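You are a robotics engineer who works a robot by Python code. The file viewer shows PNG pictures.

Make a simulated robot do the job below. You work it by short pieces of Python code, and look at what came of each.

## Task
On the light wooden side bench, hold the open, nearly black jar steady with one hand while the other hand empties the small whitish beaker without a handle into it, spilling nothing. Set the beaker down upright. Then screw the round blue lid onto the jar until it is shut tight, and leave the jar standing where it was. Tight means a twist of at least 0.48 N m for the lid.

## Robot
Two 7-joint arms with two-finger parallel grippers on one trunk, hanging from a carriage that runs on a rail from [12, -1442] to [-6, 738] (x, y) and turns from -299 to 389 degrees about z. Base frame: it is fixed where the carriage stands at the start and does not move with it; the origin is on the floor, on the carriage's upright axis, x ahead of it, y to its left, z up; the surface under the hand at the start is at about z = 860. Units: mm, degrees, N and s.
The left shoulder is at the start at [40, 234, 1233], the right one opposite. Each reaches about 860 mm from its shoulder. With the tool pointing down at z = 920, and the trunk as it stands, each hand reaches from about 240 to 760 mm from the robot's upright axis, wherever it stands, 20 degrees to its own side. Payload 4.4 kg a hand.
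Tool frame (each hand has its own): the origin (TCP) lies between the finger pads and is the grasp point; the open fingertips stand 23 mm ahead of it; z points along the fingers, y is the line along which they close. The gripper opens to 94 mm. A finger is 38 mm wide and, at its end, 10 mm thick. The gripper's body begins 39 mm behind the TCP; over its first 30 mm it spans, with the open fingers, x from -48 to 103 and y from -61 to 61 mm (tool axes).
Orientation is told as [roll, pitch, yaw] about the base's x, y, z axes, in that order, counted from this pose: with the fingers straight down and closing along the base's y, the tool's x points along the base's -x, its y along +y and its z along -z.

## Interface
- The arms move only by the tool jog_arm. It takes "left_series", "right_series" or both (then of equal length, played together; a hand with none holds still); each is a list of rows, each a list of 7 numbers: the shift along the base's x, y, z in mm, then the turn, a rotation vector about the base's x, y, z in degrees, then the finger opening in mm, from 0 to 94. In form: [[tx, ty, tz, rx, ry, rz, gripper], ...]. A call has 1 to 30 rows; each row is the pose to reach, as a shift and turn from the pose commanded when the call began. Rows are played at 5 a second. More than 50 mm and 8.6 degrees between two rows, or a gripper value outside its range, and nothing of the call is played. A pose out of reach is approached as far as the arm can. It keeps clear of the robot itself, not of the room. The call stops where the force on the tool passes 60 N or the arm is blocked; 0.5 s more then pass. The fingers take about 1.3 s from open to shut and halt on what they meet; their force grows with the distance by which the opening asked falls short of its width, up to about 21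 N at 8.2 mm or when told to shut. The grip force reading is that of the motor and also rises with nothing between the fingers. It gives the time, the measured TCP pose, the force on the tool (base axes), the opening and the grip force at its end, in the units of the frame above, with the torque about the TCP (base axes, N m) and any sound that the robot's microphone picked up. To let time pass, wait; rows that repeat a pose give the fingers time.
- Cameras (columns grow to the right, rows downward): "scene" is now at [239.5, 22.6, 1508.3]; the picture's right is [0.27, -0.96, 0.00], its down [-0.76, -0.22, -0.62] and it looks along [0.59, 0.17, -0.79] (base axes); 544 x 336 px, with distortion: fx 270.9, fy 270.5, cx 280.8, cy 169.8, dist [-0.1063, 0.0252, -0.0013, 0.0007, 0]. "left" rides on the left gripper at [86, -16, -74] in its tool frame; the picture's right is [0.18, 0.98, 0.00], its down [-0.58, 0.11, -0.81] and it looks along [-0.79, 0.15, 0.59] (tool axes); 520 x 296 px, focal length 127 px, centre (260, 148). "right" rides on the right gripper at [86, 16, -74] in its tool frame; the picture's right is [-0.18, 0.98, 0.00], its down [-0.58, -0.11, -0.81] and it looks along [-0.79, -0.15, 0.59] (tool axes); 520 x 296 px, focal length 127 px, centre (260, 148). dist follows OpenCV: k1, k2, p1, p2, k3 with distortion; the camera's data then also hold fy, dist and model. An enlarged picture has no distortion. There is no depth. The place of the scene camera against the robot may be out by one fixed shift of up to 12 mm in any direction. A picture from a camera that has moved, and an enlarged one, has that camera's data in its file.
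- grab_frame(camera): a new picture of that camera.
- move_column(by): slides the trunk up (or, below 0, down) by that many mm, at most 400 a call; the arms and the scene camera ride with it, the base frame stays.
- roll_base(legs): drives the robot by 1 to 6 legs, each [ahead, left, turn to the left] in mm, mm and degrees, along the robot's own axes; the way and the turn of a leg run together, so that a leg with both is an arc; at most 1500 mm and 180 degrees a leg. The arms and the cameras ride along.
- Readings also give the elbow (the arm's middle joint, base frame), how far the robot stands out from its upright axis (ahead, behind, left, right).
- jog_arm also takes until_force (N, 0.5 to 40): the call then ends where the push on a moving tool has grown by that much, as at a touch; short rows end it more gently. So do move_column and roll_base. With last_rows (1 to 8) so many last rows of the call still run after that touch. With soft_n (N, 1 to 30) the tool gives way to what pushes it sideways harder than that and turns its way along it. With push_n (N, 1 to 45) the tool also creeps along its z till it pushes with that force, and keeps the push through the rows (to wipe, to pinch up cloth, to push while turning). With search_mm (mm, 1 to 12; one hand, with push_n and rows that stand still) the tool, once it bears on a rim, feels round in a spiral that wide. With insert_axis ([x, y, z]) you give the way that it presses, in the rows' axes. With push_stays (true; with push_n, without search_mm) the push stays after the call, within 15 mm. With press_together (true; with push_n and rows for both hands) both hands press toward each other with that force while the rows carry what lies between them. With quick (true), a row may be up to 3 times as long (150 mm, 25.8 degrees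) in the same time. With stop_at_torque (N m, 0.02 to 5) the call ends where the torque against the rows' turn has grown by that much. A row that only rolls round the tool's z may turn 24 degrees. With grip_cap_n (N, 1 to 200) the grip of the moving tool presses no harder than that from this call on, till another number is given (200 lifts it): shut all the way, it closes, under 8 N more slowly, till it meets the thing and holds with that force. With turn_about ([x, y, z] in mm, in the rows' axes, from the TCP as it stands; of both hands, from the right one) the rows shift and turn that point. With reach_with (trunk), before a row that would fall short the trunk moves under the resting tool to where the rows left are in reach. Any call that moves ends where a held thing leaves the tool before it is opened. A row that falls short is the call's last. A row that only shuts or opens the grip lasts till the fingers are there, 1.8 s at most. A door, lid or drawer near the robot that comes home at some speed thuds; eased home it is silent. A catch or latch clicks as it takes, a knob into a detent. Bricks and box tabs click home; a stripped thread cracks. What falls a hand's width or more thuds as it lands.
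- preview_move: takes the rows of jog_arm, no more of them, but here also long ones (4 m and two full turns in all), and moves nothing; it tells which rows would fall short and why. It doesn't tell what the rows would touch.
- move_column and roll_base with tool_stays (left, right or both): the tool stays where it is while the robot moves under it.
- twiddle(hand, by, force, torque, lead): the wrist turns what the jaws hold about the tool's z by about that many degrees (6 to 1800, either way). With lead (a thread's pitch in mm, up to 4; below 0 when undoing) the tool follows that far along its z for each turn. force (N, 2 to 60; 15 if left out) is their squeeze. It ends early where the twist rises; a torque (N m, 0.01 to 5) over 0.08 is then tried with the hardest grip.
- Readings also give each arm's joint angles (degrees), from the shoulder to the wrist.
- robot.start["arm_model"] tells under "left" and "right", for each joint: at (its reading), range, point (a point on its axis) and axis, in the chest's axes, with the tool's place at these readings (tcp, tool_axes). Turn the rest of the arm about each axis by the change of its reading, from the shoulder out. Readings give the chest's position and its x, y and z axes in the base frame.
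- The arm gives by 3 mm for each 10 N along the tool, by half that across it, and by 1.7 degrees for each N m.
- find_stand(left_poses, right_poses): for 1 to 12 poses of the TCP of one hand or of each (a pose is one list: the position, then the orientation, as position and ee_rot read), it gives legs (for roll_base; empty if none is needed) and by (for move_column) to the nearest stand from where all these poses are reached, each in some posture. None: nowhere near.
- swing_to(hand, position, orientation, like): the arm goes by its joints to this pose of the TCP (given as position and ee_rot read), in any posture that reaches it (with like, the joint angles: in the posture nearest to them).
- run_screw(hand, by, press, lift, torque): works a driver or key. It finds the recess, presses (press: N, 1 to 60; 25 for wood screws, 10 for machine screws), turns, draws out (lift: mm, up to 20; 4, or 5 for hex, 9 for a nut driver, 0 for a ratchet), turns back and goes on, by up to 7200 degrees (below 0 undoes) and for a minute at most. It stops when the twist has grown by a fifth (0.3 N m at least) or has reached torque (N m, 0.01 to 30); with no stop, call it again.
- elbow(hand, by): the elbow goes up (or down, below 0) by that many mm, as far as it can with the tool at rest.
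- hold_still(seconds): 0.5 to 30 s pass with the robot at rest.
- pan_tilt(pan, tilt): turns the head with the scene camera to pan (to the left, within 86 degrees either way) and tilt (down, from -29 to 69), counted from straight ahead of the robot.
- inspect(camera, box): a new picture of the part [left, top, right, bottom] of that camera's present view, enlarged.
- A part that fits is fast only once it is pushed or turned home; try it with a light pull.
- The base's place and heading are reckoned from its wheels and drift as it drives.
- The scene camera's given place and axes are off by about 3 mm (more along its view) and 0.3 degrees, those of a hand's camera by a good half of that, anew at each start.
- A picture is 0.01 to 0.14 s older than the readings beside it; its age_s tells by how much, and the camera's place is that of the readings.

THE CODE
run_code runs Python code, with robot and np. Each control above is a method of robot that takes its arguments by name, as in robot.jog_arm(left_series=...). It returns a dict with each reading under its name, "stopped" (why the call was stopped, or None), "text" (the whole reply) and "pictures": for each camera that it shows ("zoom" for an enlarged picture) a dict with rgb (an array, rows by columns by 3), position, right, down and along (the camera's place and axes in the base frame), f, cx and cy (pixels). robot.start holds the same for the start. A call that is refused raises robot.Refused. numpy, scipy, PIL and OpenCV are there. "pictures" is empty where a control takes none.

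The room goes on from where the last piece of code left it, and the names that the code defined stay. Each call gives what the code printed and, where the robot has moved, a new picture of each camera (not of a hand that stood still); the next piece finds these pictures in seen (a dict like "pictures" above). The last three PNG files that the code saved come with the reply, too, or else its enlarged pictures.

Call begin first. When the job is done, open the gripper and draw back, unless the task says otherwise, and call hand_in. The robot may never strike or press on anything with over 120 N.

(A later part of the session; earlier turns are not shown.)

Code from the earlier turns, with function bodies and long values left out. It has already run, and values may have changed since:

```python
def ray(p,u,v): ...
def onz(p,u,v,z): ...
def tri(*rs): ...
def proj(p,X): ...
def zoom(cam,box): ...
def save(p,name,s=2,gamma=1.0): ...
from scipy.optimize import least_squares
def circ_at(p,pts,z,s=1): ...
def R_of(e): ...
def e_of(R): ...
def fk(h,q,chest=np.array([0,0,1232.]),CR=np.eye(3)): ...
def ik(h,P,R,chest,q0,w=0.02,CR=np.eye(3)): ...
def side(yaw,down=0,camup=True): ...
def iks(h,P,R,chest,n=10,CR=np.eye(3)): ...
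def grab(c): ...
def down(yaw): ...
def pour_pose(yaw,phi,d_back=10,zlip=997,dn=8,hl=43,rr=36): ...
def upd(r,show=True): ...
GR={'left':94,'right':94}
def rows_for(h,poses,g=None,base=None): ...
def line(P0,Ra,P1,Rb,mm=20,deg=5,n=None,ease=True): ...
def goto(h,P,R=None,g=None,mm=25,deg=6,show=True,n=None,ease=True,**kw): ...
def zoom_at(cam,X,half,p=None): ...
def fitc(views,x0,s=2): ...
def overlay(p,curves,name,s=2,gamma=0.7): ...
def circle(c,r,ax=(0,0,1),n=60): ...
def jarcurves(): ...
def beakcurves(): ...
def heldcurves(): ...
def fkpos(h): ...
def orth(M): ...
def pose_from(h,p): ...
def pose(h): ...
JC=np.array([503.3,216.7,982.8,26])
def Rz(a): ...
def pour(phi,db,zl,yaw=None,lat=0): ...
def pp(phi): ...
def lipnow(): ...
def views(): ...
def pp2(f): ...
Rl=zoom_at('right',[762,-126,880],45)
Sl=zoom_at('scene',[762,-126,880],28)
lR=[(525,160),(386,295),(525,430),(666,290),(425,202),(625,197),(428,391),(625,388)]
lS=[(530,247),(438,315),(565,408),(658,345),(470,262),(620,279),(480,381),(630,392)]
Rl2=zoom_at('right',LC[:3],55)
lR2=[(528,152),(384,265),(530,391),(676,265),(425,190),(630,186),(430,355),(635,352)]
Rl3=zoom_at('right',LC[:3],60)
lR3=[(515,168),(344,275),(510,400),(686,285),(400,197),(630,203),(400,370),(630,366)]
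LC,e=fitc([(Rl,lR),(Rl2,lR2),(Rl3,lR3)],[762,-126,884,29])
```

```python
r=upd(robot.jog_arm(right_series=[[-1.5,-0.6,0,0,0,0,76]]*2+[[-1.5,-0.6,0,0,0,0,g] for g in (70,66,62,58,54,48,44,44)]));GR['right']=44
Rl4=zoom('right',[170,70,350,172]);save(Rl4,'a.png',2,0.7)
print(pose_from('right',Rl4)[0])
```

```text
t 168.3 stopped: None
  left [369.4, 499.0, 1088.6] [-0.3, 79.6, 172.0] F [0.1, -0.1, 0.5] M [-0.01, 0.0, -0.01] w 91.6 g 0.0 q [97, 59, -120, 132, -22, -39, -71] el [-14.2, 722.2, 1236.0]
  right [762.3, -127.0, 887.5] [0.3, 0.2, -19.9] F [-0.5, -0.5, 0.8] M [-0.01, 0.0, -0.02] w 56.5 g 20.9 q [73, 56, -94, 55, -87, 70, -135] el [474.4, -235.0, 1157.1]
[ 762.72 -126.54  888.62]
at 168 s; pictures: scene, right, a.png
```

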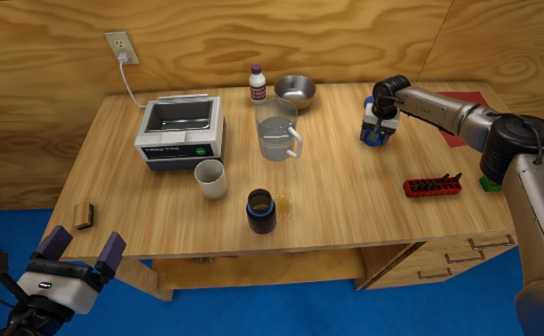

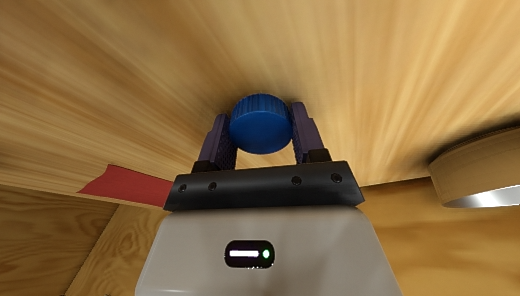

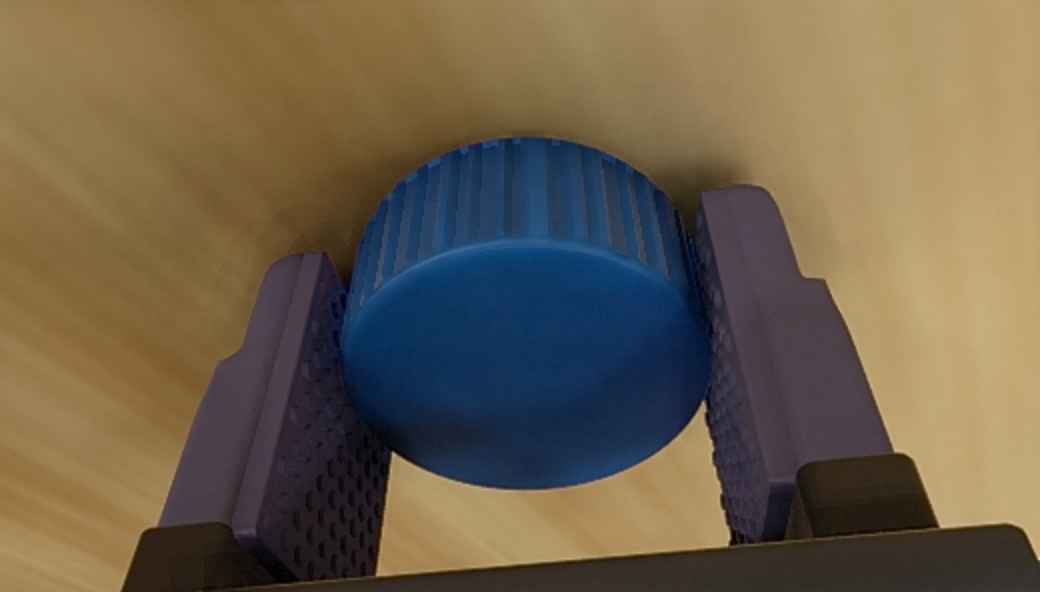

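```python
def in_tool(h,p):
    P,R=pose_from(h,p);q=dict(p)
    q['position']=R.T@(p['position']-P)
    for k in('right','down','along'): q[k]=R.T@p[k]
    return q
T4=in_tool('right',Rl4)
lR4=[(530,238),(343,365),(525,490),(711,360),(410,267),(645,268),(410,463),(640,461)]
for z in (2,4,6): print(z,circ_at(T4,lR4,z,2))
for z in (27,29): print('bottom',z,circ_at(T4,[(525,137),(450,152),(605,152),(385,202),(665,200)],z,2))
print('tips',onz(T4,322/2,252/2,23),onz(T4,703/2,192/2,23))
r=goto('right',pose('right')[0]+[0,0,60],down(-20),mm=12,show=False);print(r['stopped'])
r=goto('right',[640,-30,1090],down(0),mm=25)
yawJ=-28;RLJ=side(yawJ,5);uJ=np.array([np.cos(np.radians(yawJ)),np.sin(np.radians(yawJ)),0])
r=goto('left',np.r_[JC[:2],990]-95*uJ,RLJ,mm=25,g=94)
Lj4=zoom_at('left',[*JC[:2],935],60);overlay(Lj4,jarcurves(),'a.png',2,0.6)
Rj4=zoom_at('right',[*JC[:2],935],40);overlay(Rj4,jarcurves(),'b.png',2,0.6)
```

```text
2 (array([ 0.4 ,  0.76, 28.44]), np.float64(0.36924970352210806))
4 (array([-1.85,  0.36, 29.18]), np.float64(0.3789667818197202))
6 (array([-4.1 , -0.04, 29.93]), np.float64(0.38868387243049796))
bottom 27 (array([-0.26,  0.71, 28.1 ]), np.float64(0.11031837257469945))
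bottom 29 (array([-1.96,  0.41, 28.65]), np.float64(0.11250289732638308))
tips [ 16.   -29.94  23.  ] [15.94 30.9  23.  ]
None
t 173.4 stopped: None
  left [369.4, 499.0, 1088.6] [-0.4, 79.5, 171.9] F [-0.3, 0.3, 0.0] M [0.0, -0.01, 0.0] w 91.6 g 0.1 q [96, 59, -120, 131, -23, -39, -70] el [-13.8, 720.9, 1239.5]
  right [640.4, -31.4, 1091.4] [-0.1, -0.2, -0.2] F [-0.1, -0.4, 0.2] M [-0.01, -0.03, -0.01] w 56.5 g 20.8 q [91, 68, -88, 100, -89, 93, -121] el [440.1, -290.3, 1235.6]
t 177.0 stopped: None
  left [421.7, 260.5, 989.0] [2.0, 84.9, 154.2] F [0.8, 0.6, 0.6] M [0.03, 0.02, 0.0] w 91.6 g 0.0 q [76, 25, -115, 118, -39, -48, -68] el [172.9, 619.2, 1126.7]
  right [640.4, -31.2, 1091.4] [-0.1, -0.2, -0.2] F [0.1, -0.3, -0.4] M [0.0, 0.0, 0.0] w 56.5 g 20.4 q [91, 68, -88, 100, -89, 93, -121] el [443.1, -291.3, 1234.9]
at 177 s; pictures: scene, right, left, a.png, b.png
```

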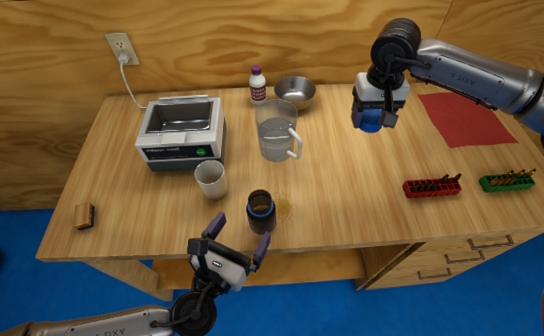

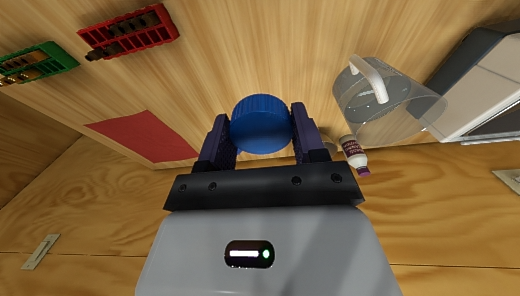

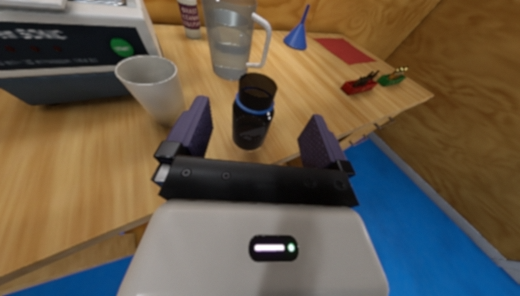

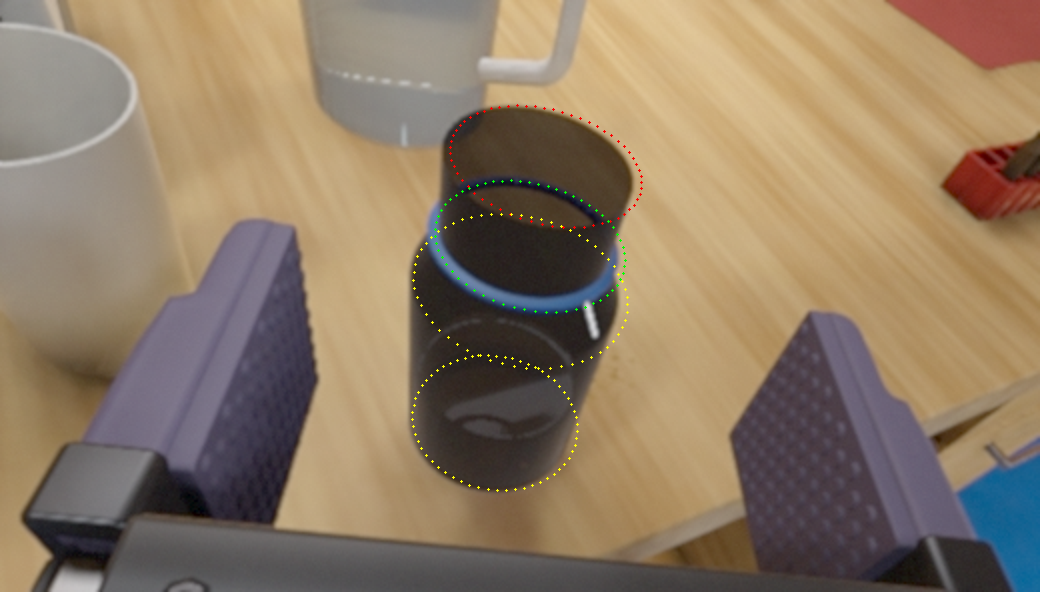

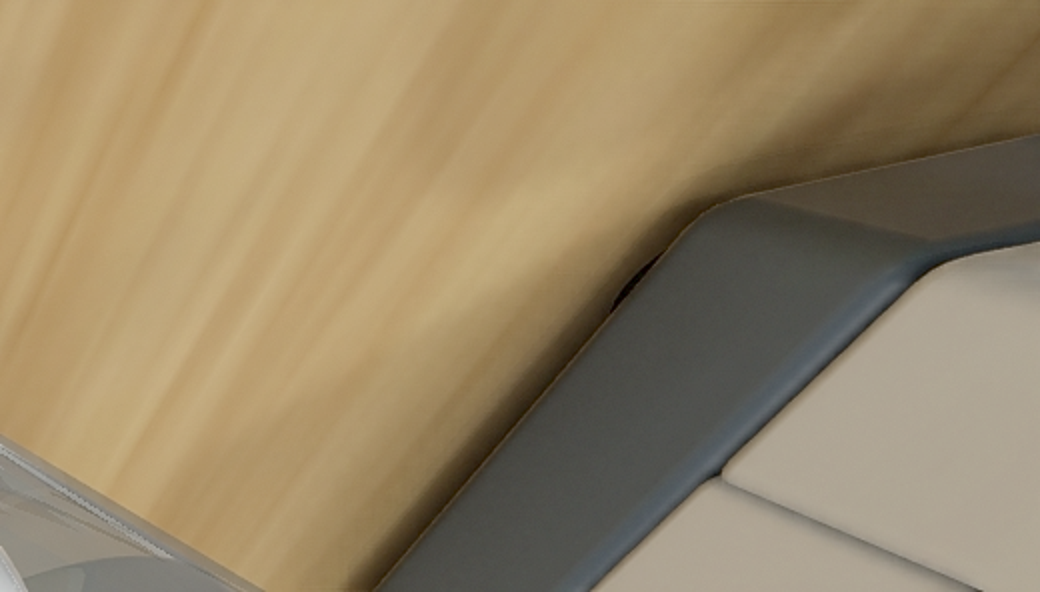

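```python
jL4=[(510,104),(443,150),(470,195),(560,226),(615,215),(634,180),(600,132)]
print(circ_at(Lj4,jL4,982.8,2),circ_at(Lj4,jL4,985,2))
vJ=np.cross([0,0,1],uJ)
JC[:2]+=1.7*vJ[:2];print(JC)
PLJ=np.r_[JC[:2],910.5]-8*uJ
r=goto('left',PLJ-72*uJ+[0,0,15],RLJ,mm=15,show=False);print(r['stopped'])
r=goto('left',PLJ-55*uJ+[0,0,1],RLJ,mm=8,until_force=4)
Lj5=zoom_at('left',[*JC[:2],935],75);overlay(Lj5,jarcurves(),'a.png',2,0.6)
```

```text
(array([504.47, 218.57,  25.97]), np.float64(0.28989184341581264)) (array([501.46, 220.5 ,  25.39]), np.float64(0.28341052142178924))
[504.6 218.2 982.8  26. ]
None
t 180.2 stopped: None
  left [449.7, 246.6, 911.7] [2.1, 84.9, 153.7] F [0.7, 0.1, -0.3] M [-0.02, 0.01, 0.01] w 91.6 g 0.1 q [66, 20, -114, 103, -52, -43, -60] el [175.3, 583.0, 1071.0]
  right [640.5, -31.4, 1091.5] [-0.1, -0.2, -0.2] F [-0.5, 0.6, -0.1] M [0.04, 0.03, -0.02] w 56.5 g 20.7 q [91, 68, -88, 100, -90, 93, -121] el [440.7, -289.2, 1235.0]
at 180 s; pictures: scene, left, a.png
```

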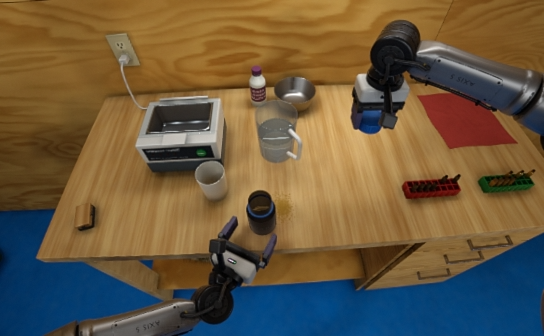

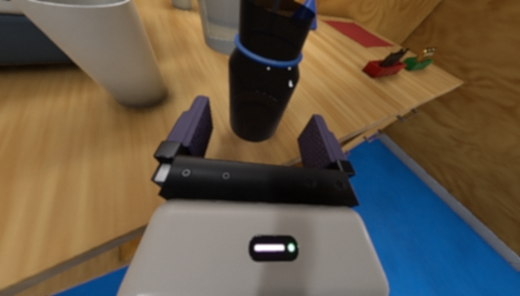

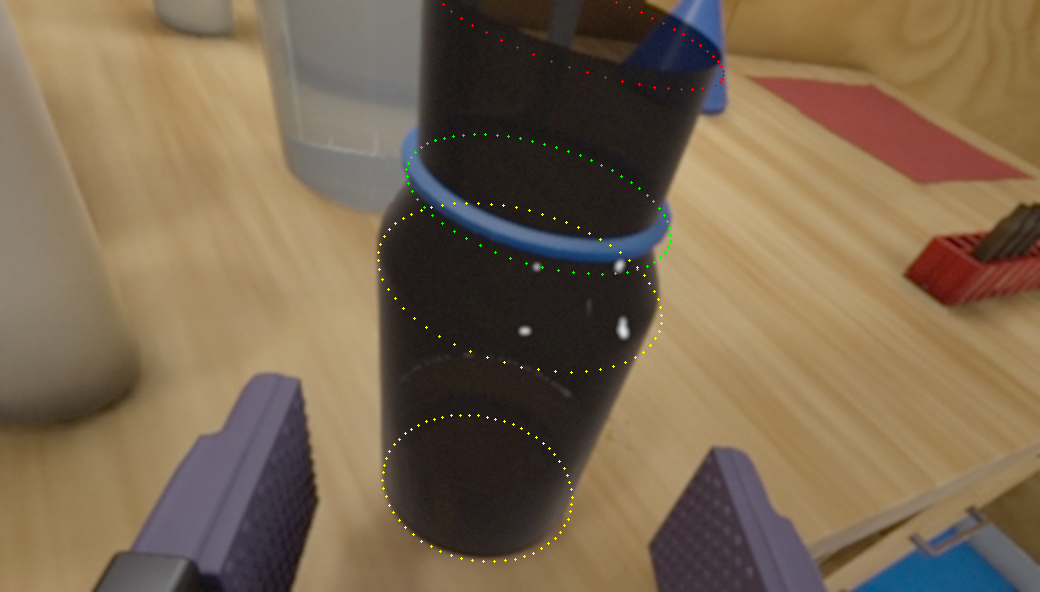

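```python
r=goto('left',PLJ,RLJ,mm=8,g=84,until_force=4)
print(pose('left')[0]-PLJ)
assert r['stopped'] is None
r=upd(robot.jog_arm(left_series=[[0,0,0,0,0,0,g] for g in (78,74,71,68,65,62,56,50,50)]));GR['left']=50
PL,RL=pose('left');print(PL, RL)
Lj6=grab('left');overlay(Lj6,jarcurves(),'a.png',2,0.6)
Sj6=zoom_at('scene',[*JC[:2],950],32);overlay(Sj6,jarcurves(),'b.png',2,0.6)
```

```text
t 183.1 stopped: None
  left [497.5, 220.5, 909.4] [-2.5, 84.7, 149.5] F [-0.4, 0.2, 0.1] M [0.02, -0.01, -0.02] w 83.6 g 0.2 q [66, 12, -113, 93, -49, -40, -58] el [205.7, 549.2, 1070.2]
  right [640.4, -31.3, 1091.4] [-0.1, -0.2, -0.2] F [0.3, 0.3, -0.3] M [-0.04, -0.03, 0.02] w 56.5 g 20.2 q [91, 68, -88, 100, -89, 93, -121] el [441.7, -291.0, 1234.7]
[-0.95 -1.41 -1.53]
t 185.5 stopped: None
  left [497.8, 220.7, 909.6] [-2.2, 84.7, 150.0] F [-0.6, -0.1, 0.2] M [0.01, 0.0, -0.02] w 67.5 g 21.1 q [66, 13, -113, 93, -49, -40, -58] el [208.5, 549.1, 1068.9]
  right [640.4, -31.3, 1091.4] [-0.1, -0.2, -0.2] F [-0.4, -0.4, 0.7] M [0.02, 0.03, 0.0] w 56.5 g 20.6 q [91, 68, -88, 100, -89, 93, -121] el [441.7, -291.0, 1234.7]
[497.01 220.71 909.2 ] [[ 0.08 -0.47  0.88]
 [-0.05 -0.88 -0.46]
 [ 1.   -0.   -0.09]]
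at 186 s; pictures: scene, left, a.png, b.png
```

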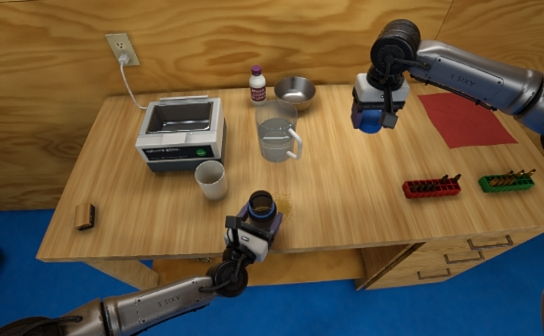

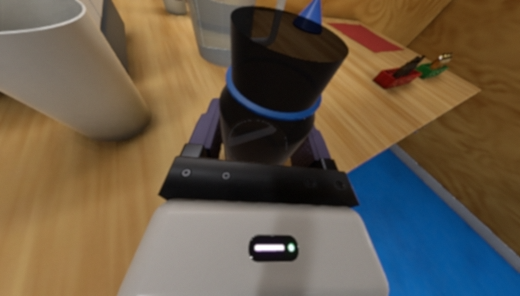

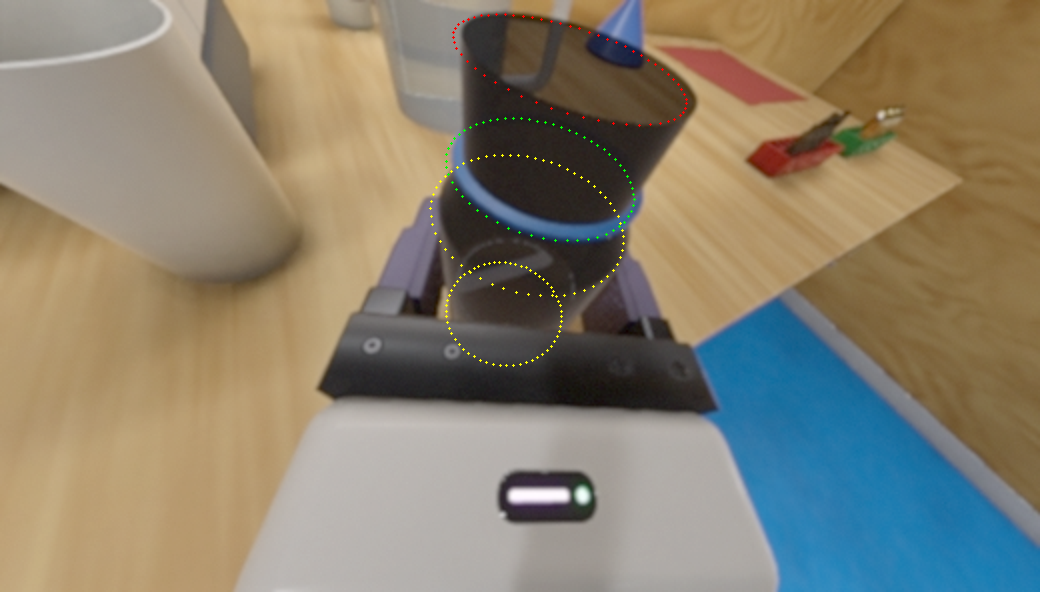

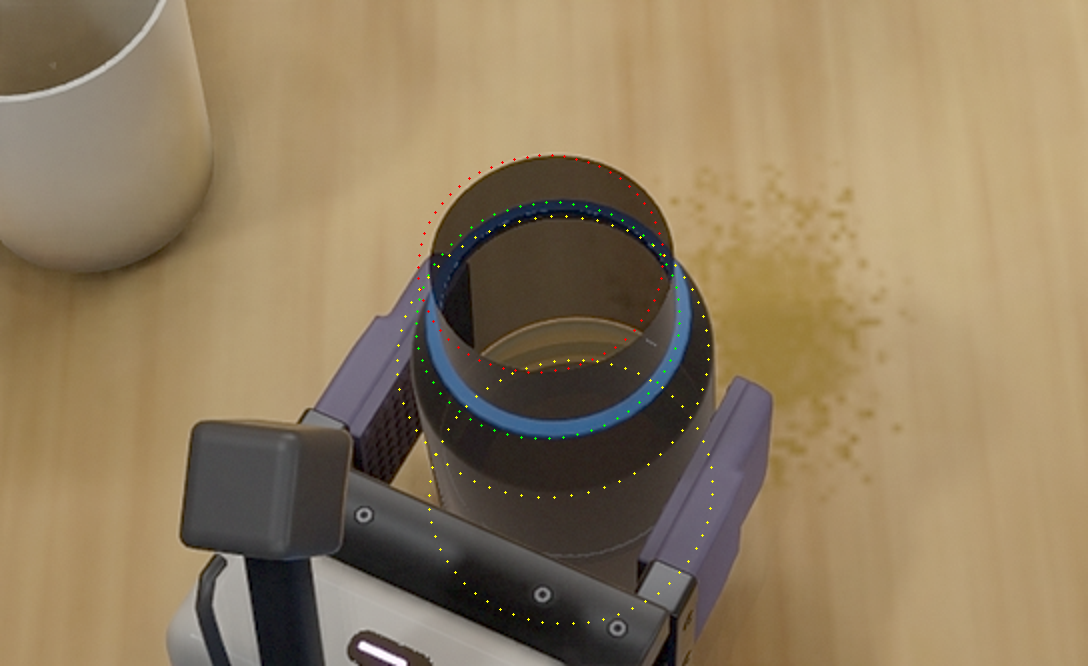

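```python
JC[:2]=[503.9,216.9]
YS=62
r=goto('right',[JC[0]+15,JC[1]-40,1100],down(YS),mm=25,show=False);print(r['stopped'])
r=goto('right',[JC[0],JC[1],1045],down(YS),mm=12)
Rj7=zoom('right',[160,30,360,170]);overlay(Rj7,jarcurves()[:2],'a.png',2,0.6)
print(pose_from('right',Rj7)[0])
```

```text
None
t 191.1 stopped: None
  left [497.9, 220.7, 909.6] [-2.2, 84.7, 150.1] F [1.4, 0.4, 0.3] M [-0.02, -0.02, -0.01] w 67.5 g 20.1 q [66, 12, -113, 93, -50, -40, -58] el [205.3, 546.4, 1073.6]
  right [504.4, 218.1, 1044.2] [0.0, -0.2, 61.8] F [0.1, 0.0, 0.4] M [0.01, 0.0, 0.0] w 56.5 g 20.7 q [86, 38, -90, 108, -93, 89, -145] el [513.6, -112.5, 1211.8]
[ 504.76  216.44 1045.25]
at 191 s; pictures: scene, right, a.png
```

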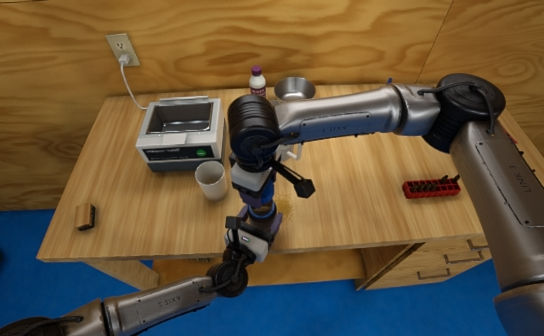

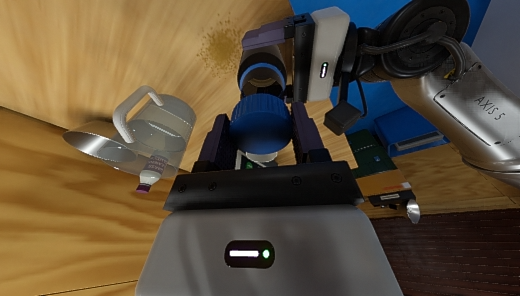

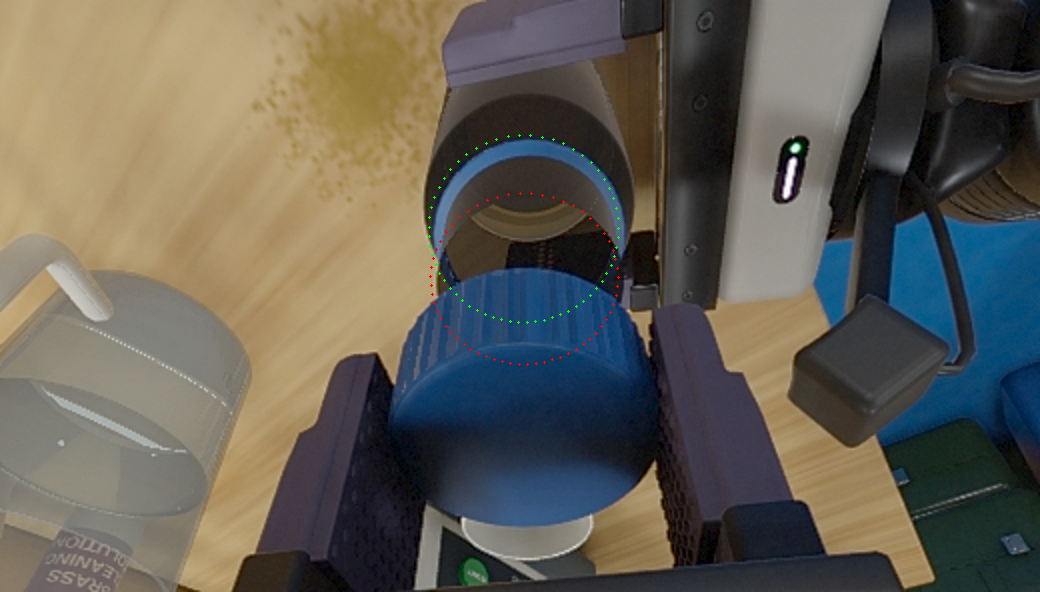

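```python
r=upd(robot.jog_arm(right_series=[[-1.8*s,1.0*s,-29*s,0,0,0,44] for s in (.15,.4,.65,.85,1,1)]))
def align_views():
    global Ra_,La_
    Ra_=zoom('right',[200,60,320,130]);save(Ra_,'a.png',2,0.6)
    La_=zoom('left',[205,0,375,97]);save(La_,'b.png',2,0.6)
    save(zoom_at('scene',[*JC[:2],985],28),'c.png',2,0.6)
    print(pose_from('right',Ra_)[0],e_of(pose_from('right',Ra_)[1]))
align_views()
```

```text
t 192.4 stopped: None
  left [497.8, 220.7, 909.6] [-2.2, 84.7, 150.1] F [0.7, 0.0, 1.2] M [-0.06, -0.02, 0.04] w 67.5 g 20.7 q [66, 12, -113, 93, -50, -40, -58] el [205.3, 546.4, 1073.6]
  right [502.8, 217.8, 1015.9] [0.0, -0.2, 61.8] F [0.0, 0.5, 0.0] M [0.03, 0.02, -0.04] w 56.5 g 21.1 q [84, 37, -91, 108, -96, 87, -145] el [516.5, -108.0, 1197.9]
[ 502.95  215.57 1016.44] [ 0.03 -0.1  61.81]
at 192 s; pictures: scene, right, a.png, b.png, c.png
```

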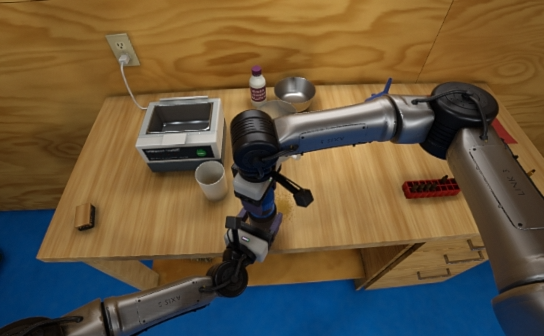

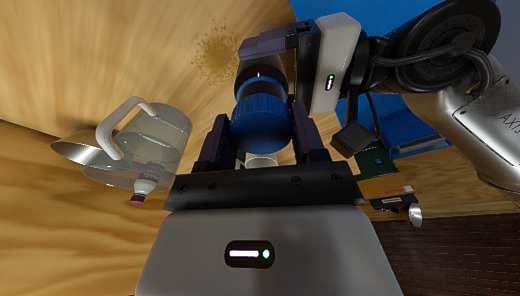

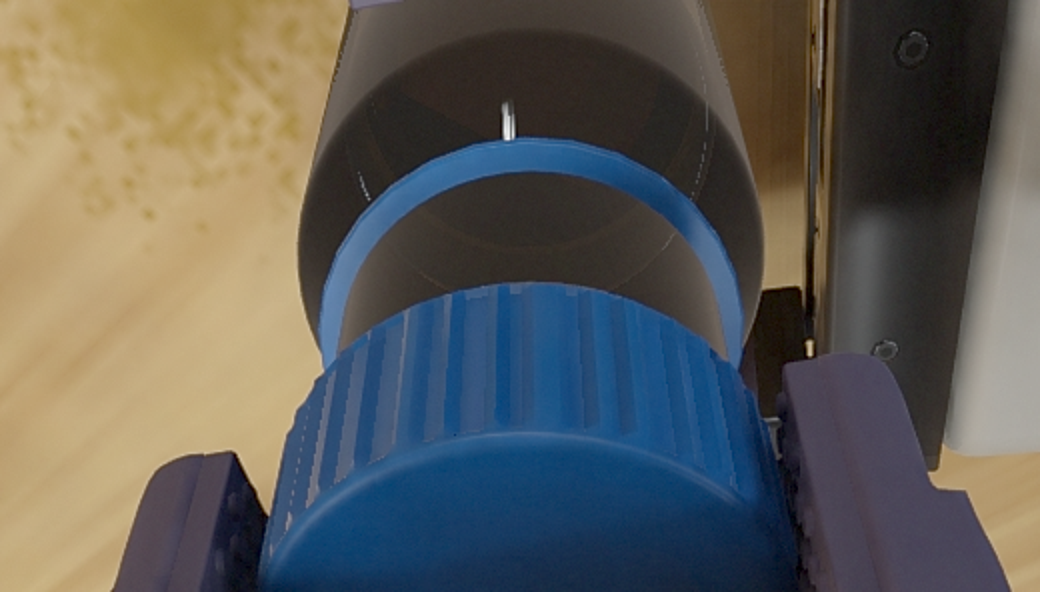

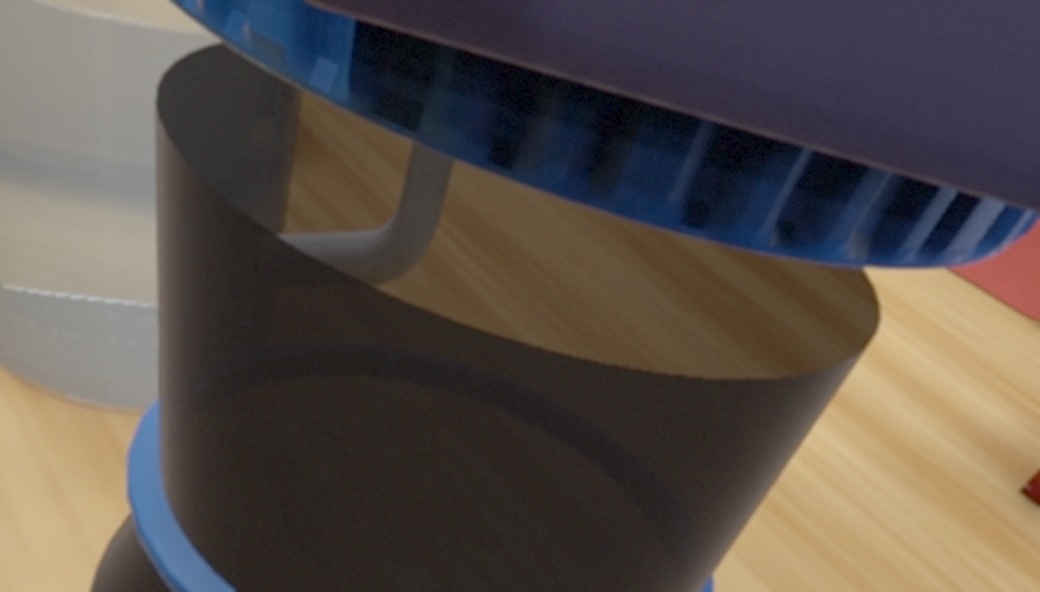

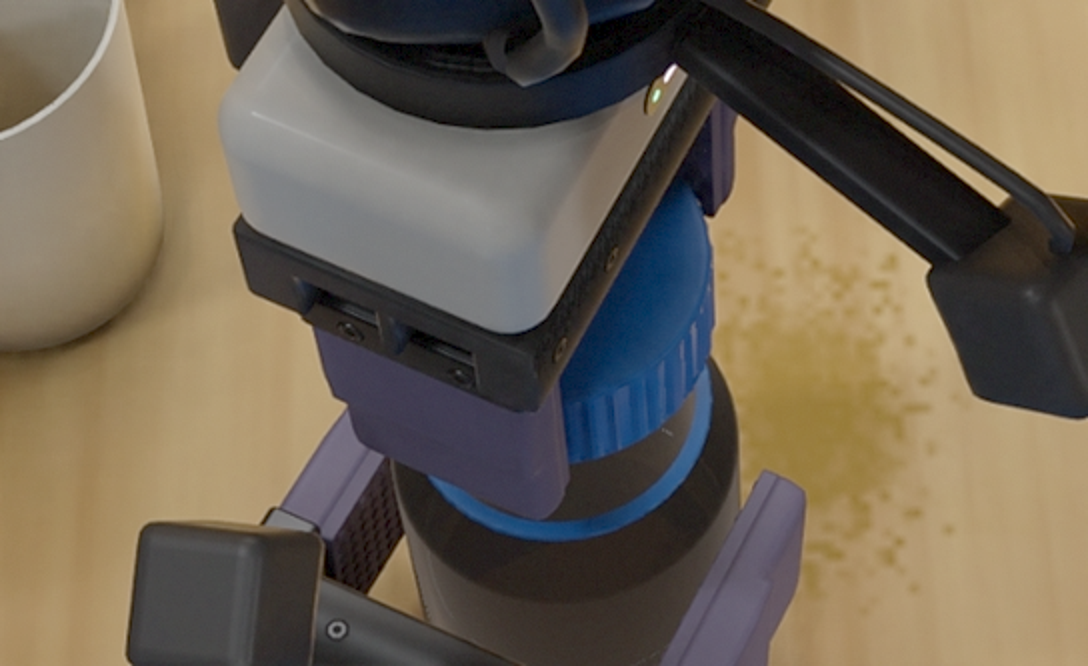

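```python
def fit_r(p,pts,rad,x0,s=2):
    def f(a):
        P=np.array([onz(p,(u+.5)/s-.5,(v+.5)/s-.5,a[2])[:2] for u,v in pts]);
        return (np.linalg.norm(P-a[:2],axis=1)-rad)
    r=least_squares(f,np.array(x0,float));return r.x,np.abs(r.fun).max().round(2)
ringR=[(530,138),(322,300),(745,330),(400,178),(660,175),(345,238),(715,235)]
lidR=[(530,282),(400,312),(660,313),(330,366),(735,367)]
for z in (956,958,960): print('R ring',z,circ_at(Ra_,ringR,z,2))
for z in (987,989): print('R lid',z,circ_at(Ra_,lidR,z,2))
rimL=[(157,100),(230,44),(220,200),(400,302),(600,365),(730,380),(840,366),(879,315)]
lidL=[(175,0),(250,60),(400,133),(600,213),(800,258),(920,268),(1000,250),(1035,220)]
print('L rim',fit_r(La_,rimL,26,[504,217,983]))
print('L lid',fit_r(La_,lidL,28.5,[504,217,989]),fit_r(La_,lidL,29,[504,217,989]))
```

```text
R ring 956 (array([503.84, 218.92,  29.76]), np.float64(0.2745957670421717))
R ring 958 (array([503.01, 217.85,  29.31]), np.float64(0.27050647792156823))
R ring 960 (array([502.18, 216.78,  28.87]), np.float64(0.2664171887741382))
R lid 987 (array([504.38, 219.02,  30.06]), np.float64(0.18172660420899334))
R lid 989 (array([503.29, 217.63,  29.48]), np.float64(0.17820818002687844))
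L rim (array([502.77, 217.18, 983.58]), np.float64(0.12))
L lid (array([501.35, 216.63, 990.5 ]), np.float64(0.64)) (array([502.33, 215.78, 990.3 ]), np.float64(0.65))
at 192 s; pictures: none, as the robot has not moved
```

```python
rows=[[0.35,1.3,0,0,0,0,44]]*2+[[0.35,1.3,-1.5*i,0,0,0,44] for i in range(1,21)]
r=upd(robot.jog_arm(right_series=rows,until_force=4));print(r['text'].split('clock')[0], [l for l in r['text'].split('\n') if 'allow' in l or 'sound' in l])
r=upd(robot.hold_still(seconds=0.6))
align_views()
```

```text
t 194.6 stopped: stopped in row 9 (right hand): the force on the tool changed by as much as was asked; the commanded pose now lies on the row's line, as far along as the tool got
  left [497.9, 220.7, 909.6] [-2.2, 84.7, 150.1] F [0.1, -0.2, 0.6] M [0.02, -0.02, 0.01] w 67.5 g 20.7 q [66, 12, -113, 93, -50, -40, -58] el [205.3, 546.4, 1073.6]
  right [503.3, 220.6, 1011.1] [0.0, -0.2, 61.8] F [0.2, -0.5, 0.8] M [0.01, 0.04, 0.01] w 56.5 g 20.6 q [83, 37, -91, 107, -97, 86, -145] el [515.2, -109.1, 1196.7]
 ["right joints allow a turn about the tool's z of: [320.0, -20.0]"]
t 195.2 stopped: None
  left [497.9, 220.7, 909.6] [-2.3, 84.7, 150.0] F [-0.2, 1.0, -0.5] M [0.01, -0.01, 0.03] w 67.5 g 20.8 q [66, 12, -113, 93, -50, -40, -58] el [205.3, 546.4, 1073.6]
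  right [503.3, 220.5, 1011.1] [0.0, -0.2, 61.8] F [0.5, -0.1, 0.5] M [-0.01, -0.01, -0.04] w 56.5 g 21.0 q [83, 37, -91, 107, -97, 87, -145] el [515.2, -109.1, 1196.7]
[ 502.76  217.67 1011.23] [ 0.08 -0.23 61.82]
at 195 s; pictures: scene, right, a.png, b.png, c.png
```

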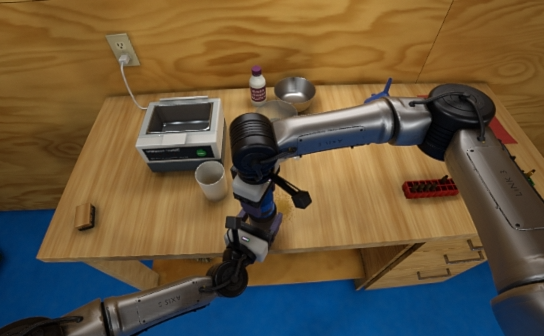

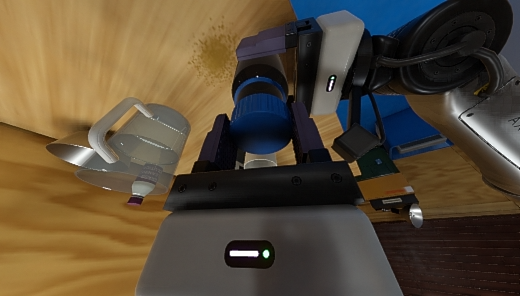

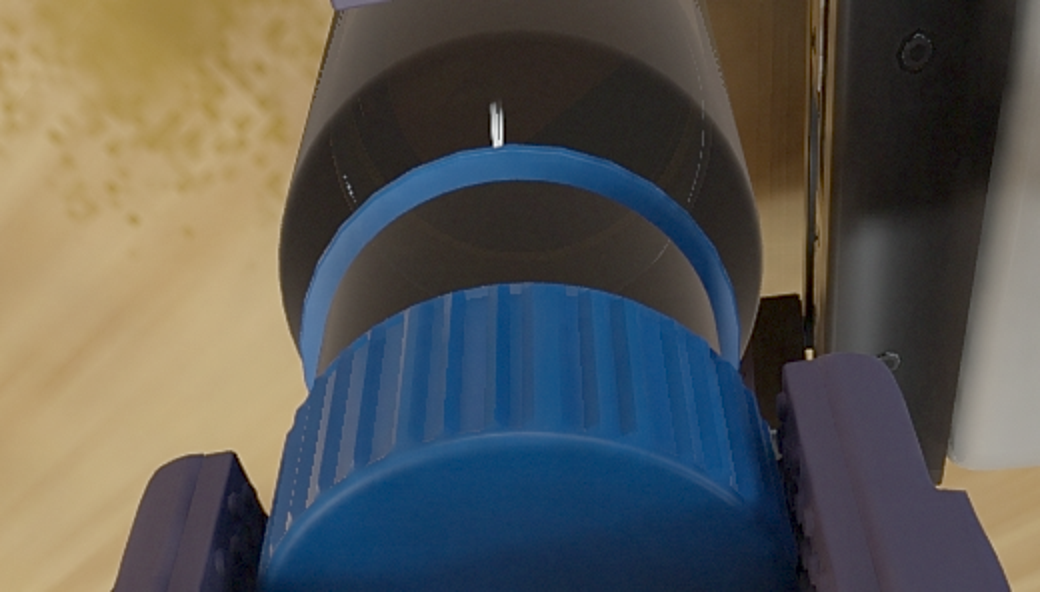

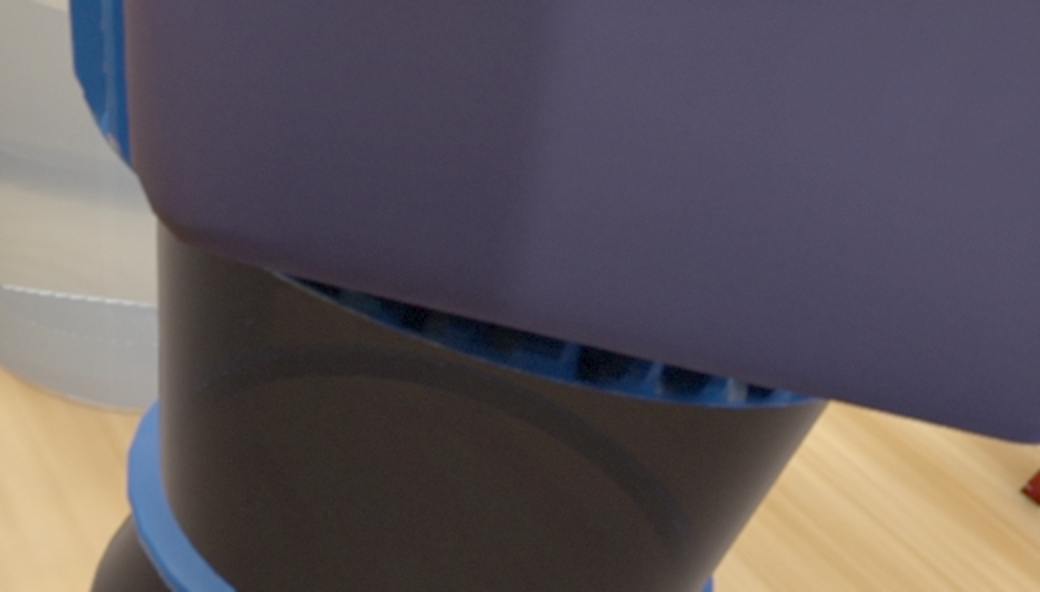

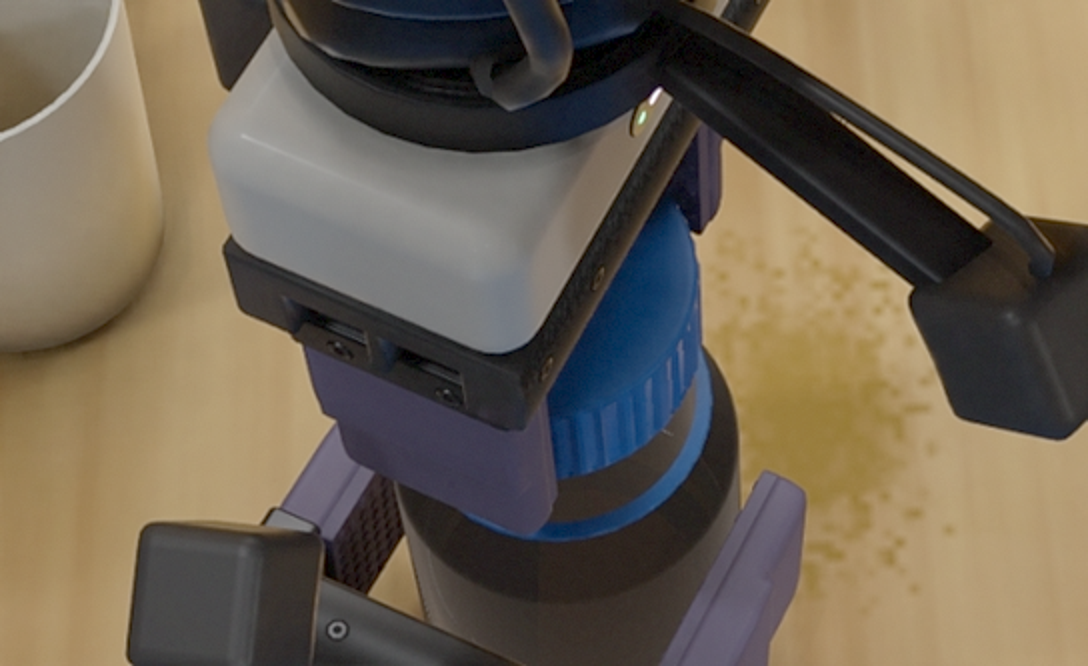

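```python
ringR2=[(520,143),(302,320),(738,330),(390,183),(650,181),(325,250),(712,245)]
print('R ring',circ_at(Ra_,ringR2,958,2),'lid',circ_at(Ra_,lidR,983.7,2))
lidL2=[(75,75),(100,125),(135,172),(280,277),(400,331),(600,389),(730,407),(820,402)]
print('L lid',fit_r(La_,lidL2,28.5,[504,217,985]),fit_r(La_,lidL2,29,[504,217,985]),'rim',fit_r(La_,rimL,26,[504,217,983]))
```

```text
R ring (array([502.82, 217.61,  29.17]), np.float64(0.1225631115096526)) lid (array([503.12, 219.79,  29.47]), np.float64(0.1817295077149943))
L lid (array([500.76, 219.82, 984.74]), np.float64(0.4)) (array([501.72, 219.03, 984.45]), np.float64(0.41)) rim (array([502.77, 217.17, 983.56]), np.float64(0.12))
at 195 s; pictures: none, as the robot has not moved
```

```python
r=upd(robot.jog_arm(right_series=[[0,0,2,0,0,0,44],[0.1,-1.3,2,0,0,0,44],[0.1,-1.3,2,0,0,0,44]]))
print(pose('right')[0])
r=upd(robot.jog_arm(right_series=[[0,0,-1.5*i,0,0,0,44] for i in range(1,19)],until_force=4))
r=upd(robot.hold_still(seconds=0.6))
align_views()
```

```text
t 196.0 stopped: None
  left [497.9, 220.7, 909.6] [-2.1, 84.7, 150.2] F [-0.5, 0.2, 0.2] M [0.0, -0.04, 0.04] w 67.5 g 20.6 q [66, 12, -113, 93, -50, -40, -58] el [205.3, 546.4, 1073.6]
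  right [505.8, 218.3, 1014.6] [0.0, -0.2, 61.8] F [-0.5, 0.0, -0.9] M [0.01, 0.0, -0.02] w 56.5 g 20.6 q [84, 37, -91, 107, -96, 87, -145] el [513.0, -106.3, 1195.5]
[ 503.01  217.55 1015.23]
t 199.8 stopped: stopped in row 17 (right hand): the force on the tool changed by as much as was asked; the commanded pose now lies on the row's line, as far along as the tool got
  left [498.0, 220.6, 909.6] [-2.3, 84.8, 149.8] F [0.7, 0.2, -0.5] M [-0.02, 0.01, 0.02] w 67.5 g 20.3 q [66, 12, -113, 93, -50, -40, -58] el [205.3, 546.4, 1073.6]
  right [504.5, 217.6, 993.1] [0.1, -0.1, 61.8] F [-0.1, 0.3, 0.8] M [-0.04, 0.05, 0.03] w 56.5 g 20.5 q [82, 37, -92, 107, -98, 85, -145] el [512.2, -108.5, 1187.5]
t 200.4 stopped: None
  left [497.8, 221.0, 909.7] [-1.8, 85.1, 150.3] F [0.0, 0.9, 0.5] M [-0.1, -0.01, 0.05] w 67.5 g 20.5 q [66, 13, -112, 93, -50, -40, -58] el [203.9, 546.3, 1069.7]
  right [503.5, 219.0, 994.2] [0.0, 0.0, 61.8] F [-0.5, -1.3, -0.2] M [-0.06, 0.09, -0.01] w 56.5 g 20.4 q [82, 37, -92, 107, -98, 85, -145] el [515.0, -106.2, 1186.9]
[502.   217.67 993.9 ] [-0.08 -0.05 61.93]
at 200 s; pictures: scene, right, a.png, b.png, c.png
```

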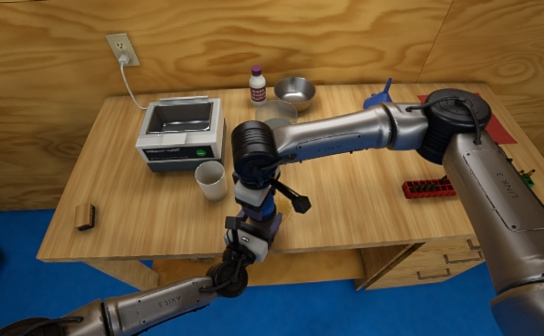

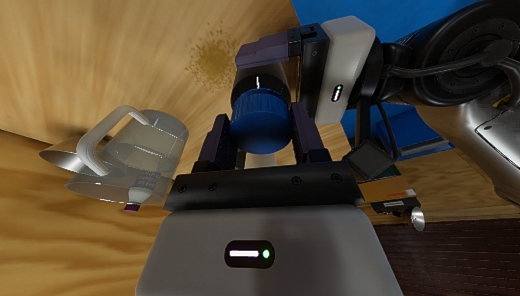

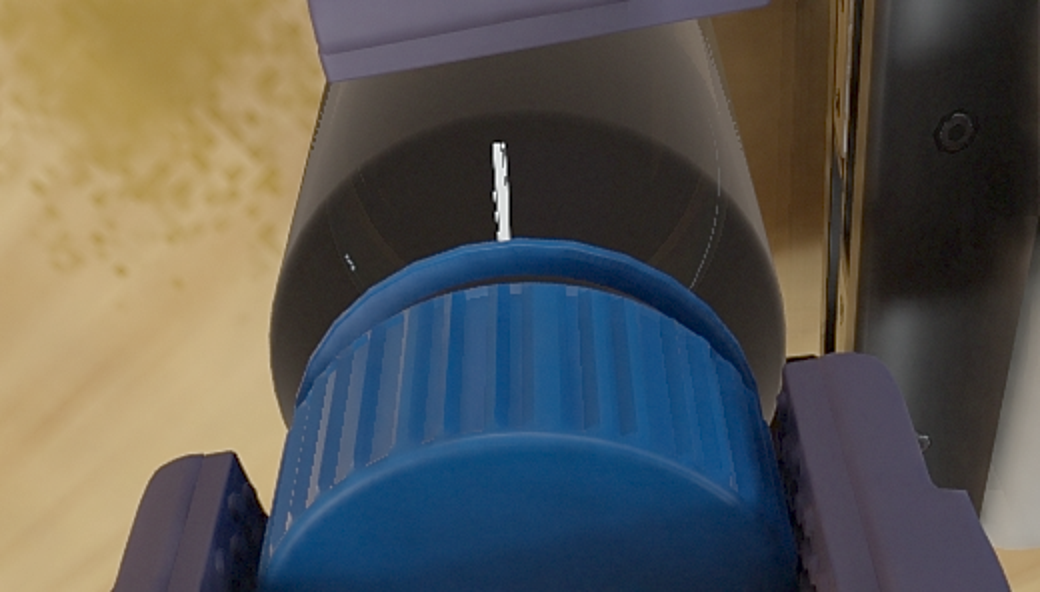

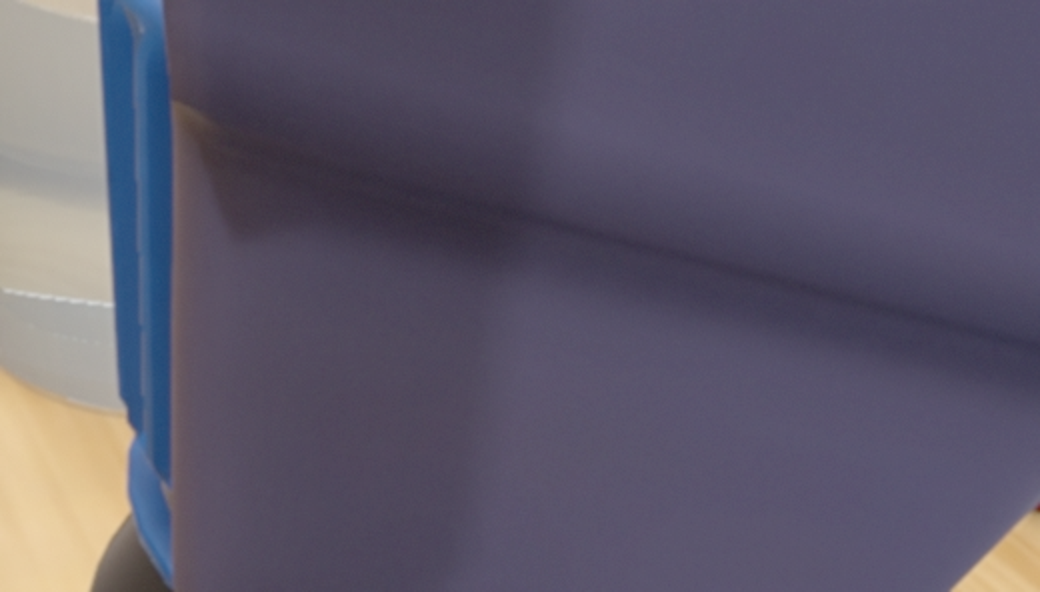

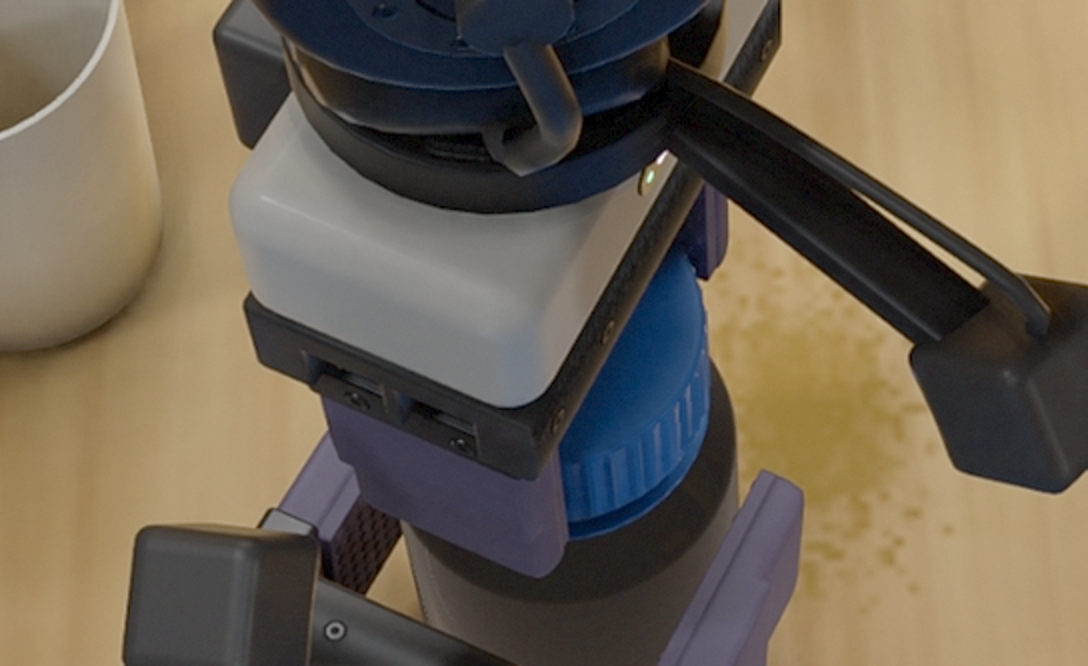

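```python
def turn(total,step,**kw):
    n=int(np.ceil(abs(total)/step));assert n<=30
    r=upd(robot.jog_arm(right_series=[[0,0,0,0,0,-total*i/n,GR['right']] for i in range(1,n+1)],**kw))
    print([l for l in r['text'].split('\n') if not l.startswith(('left_','right_','chest','head','trunk','robot x','stands','clock'))])
    return r
r=turn(150,7.5,push_n=5,stop_at_torque=0.3)
save(zoom('right',[200,60,320,130]),'a.png',2,0.6);save(zoom('left',[190,0,390,130]),'b.png',2,0.6)
print(pose('right')[0])
```

```text
t 204.9 stopped: None
  left [497.3, 222.2, 908.9] [2.4, 84.7, 154.6] F [0.3, 3.9, 0.3] M [-0.17, 0.06, -0.05] w 67.5 g 20.5 q [66, 13, -112, 93, -50, -40, -58] el [203.4, 547.6, 1070.1]
  right [503.8, 217.9, 992.2] [0.1, -0.6, -88.0] F [-1.7, -4.2, 5.1] M [-0.07, 0.08, 0.1] w 56.5 g 20.2 q [74, 36, -82, 106, -103, 93, 4] el [506.7, -106.6, 1147.9]
["right joints allow a turn about the tool's z of: [170.0, -170.0]"]
[503.52 218.13 992.39]
at 205 s; pictures: scene, right, left, a.png, b.png
```

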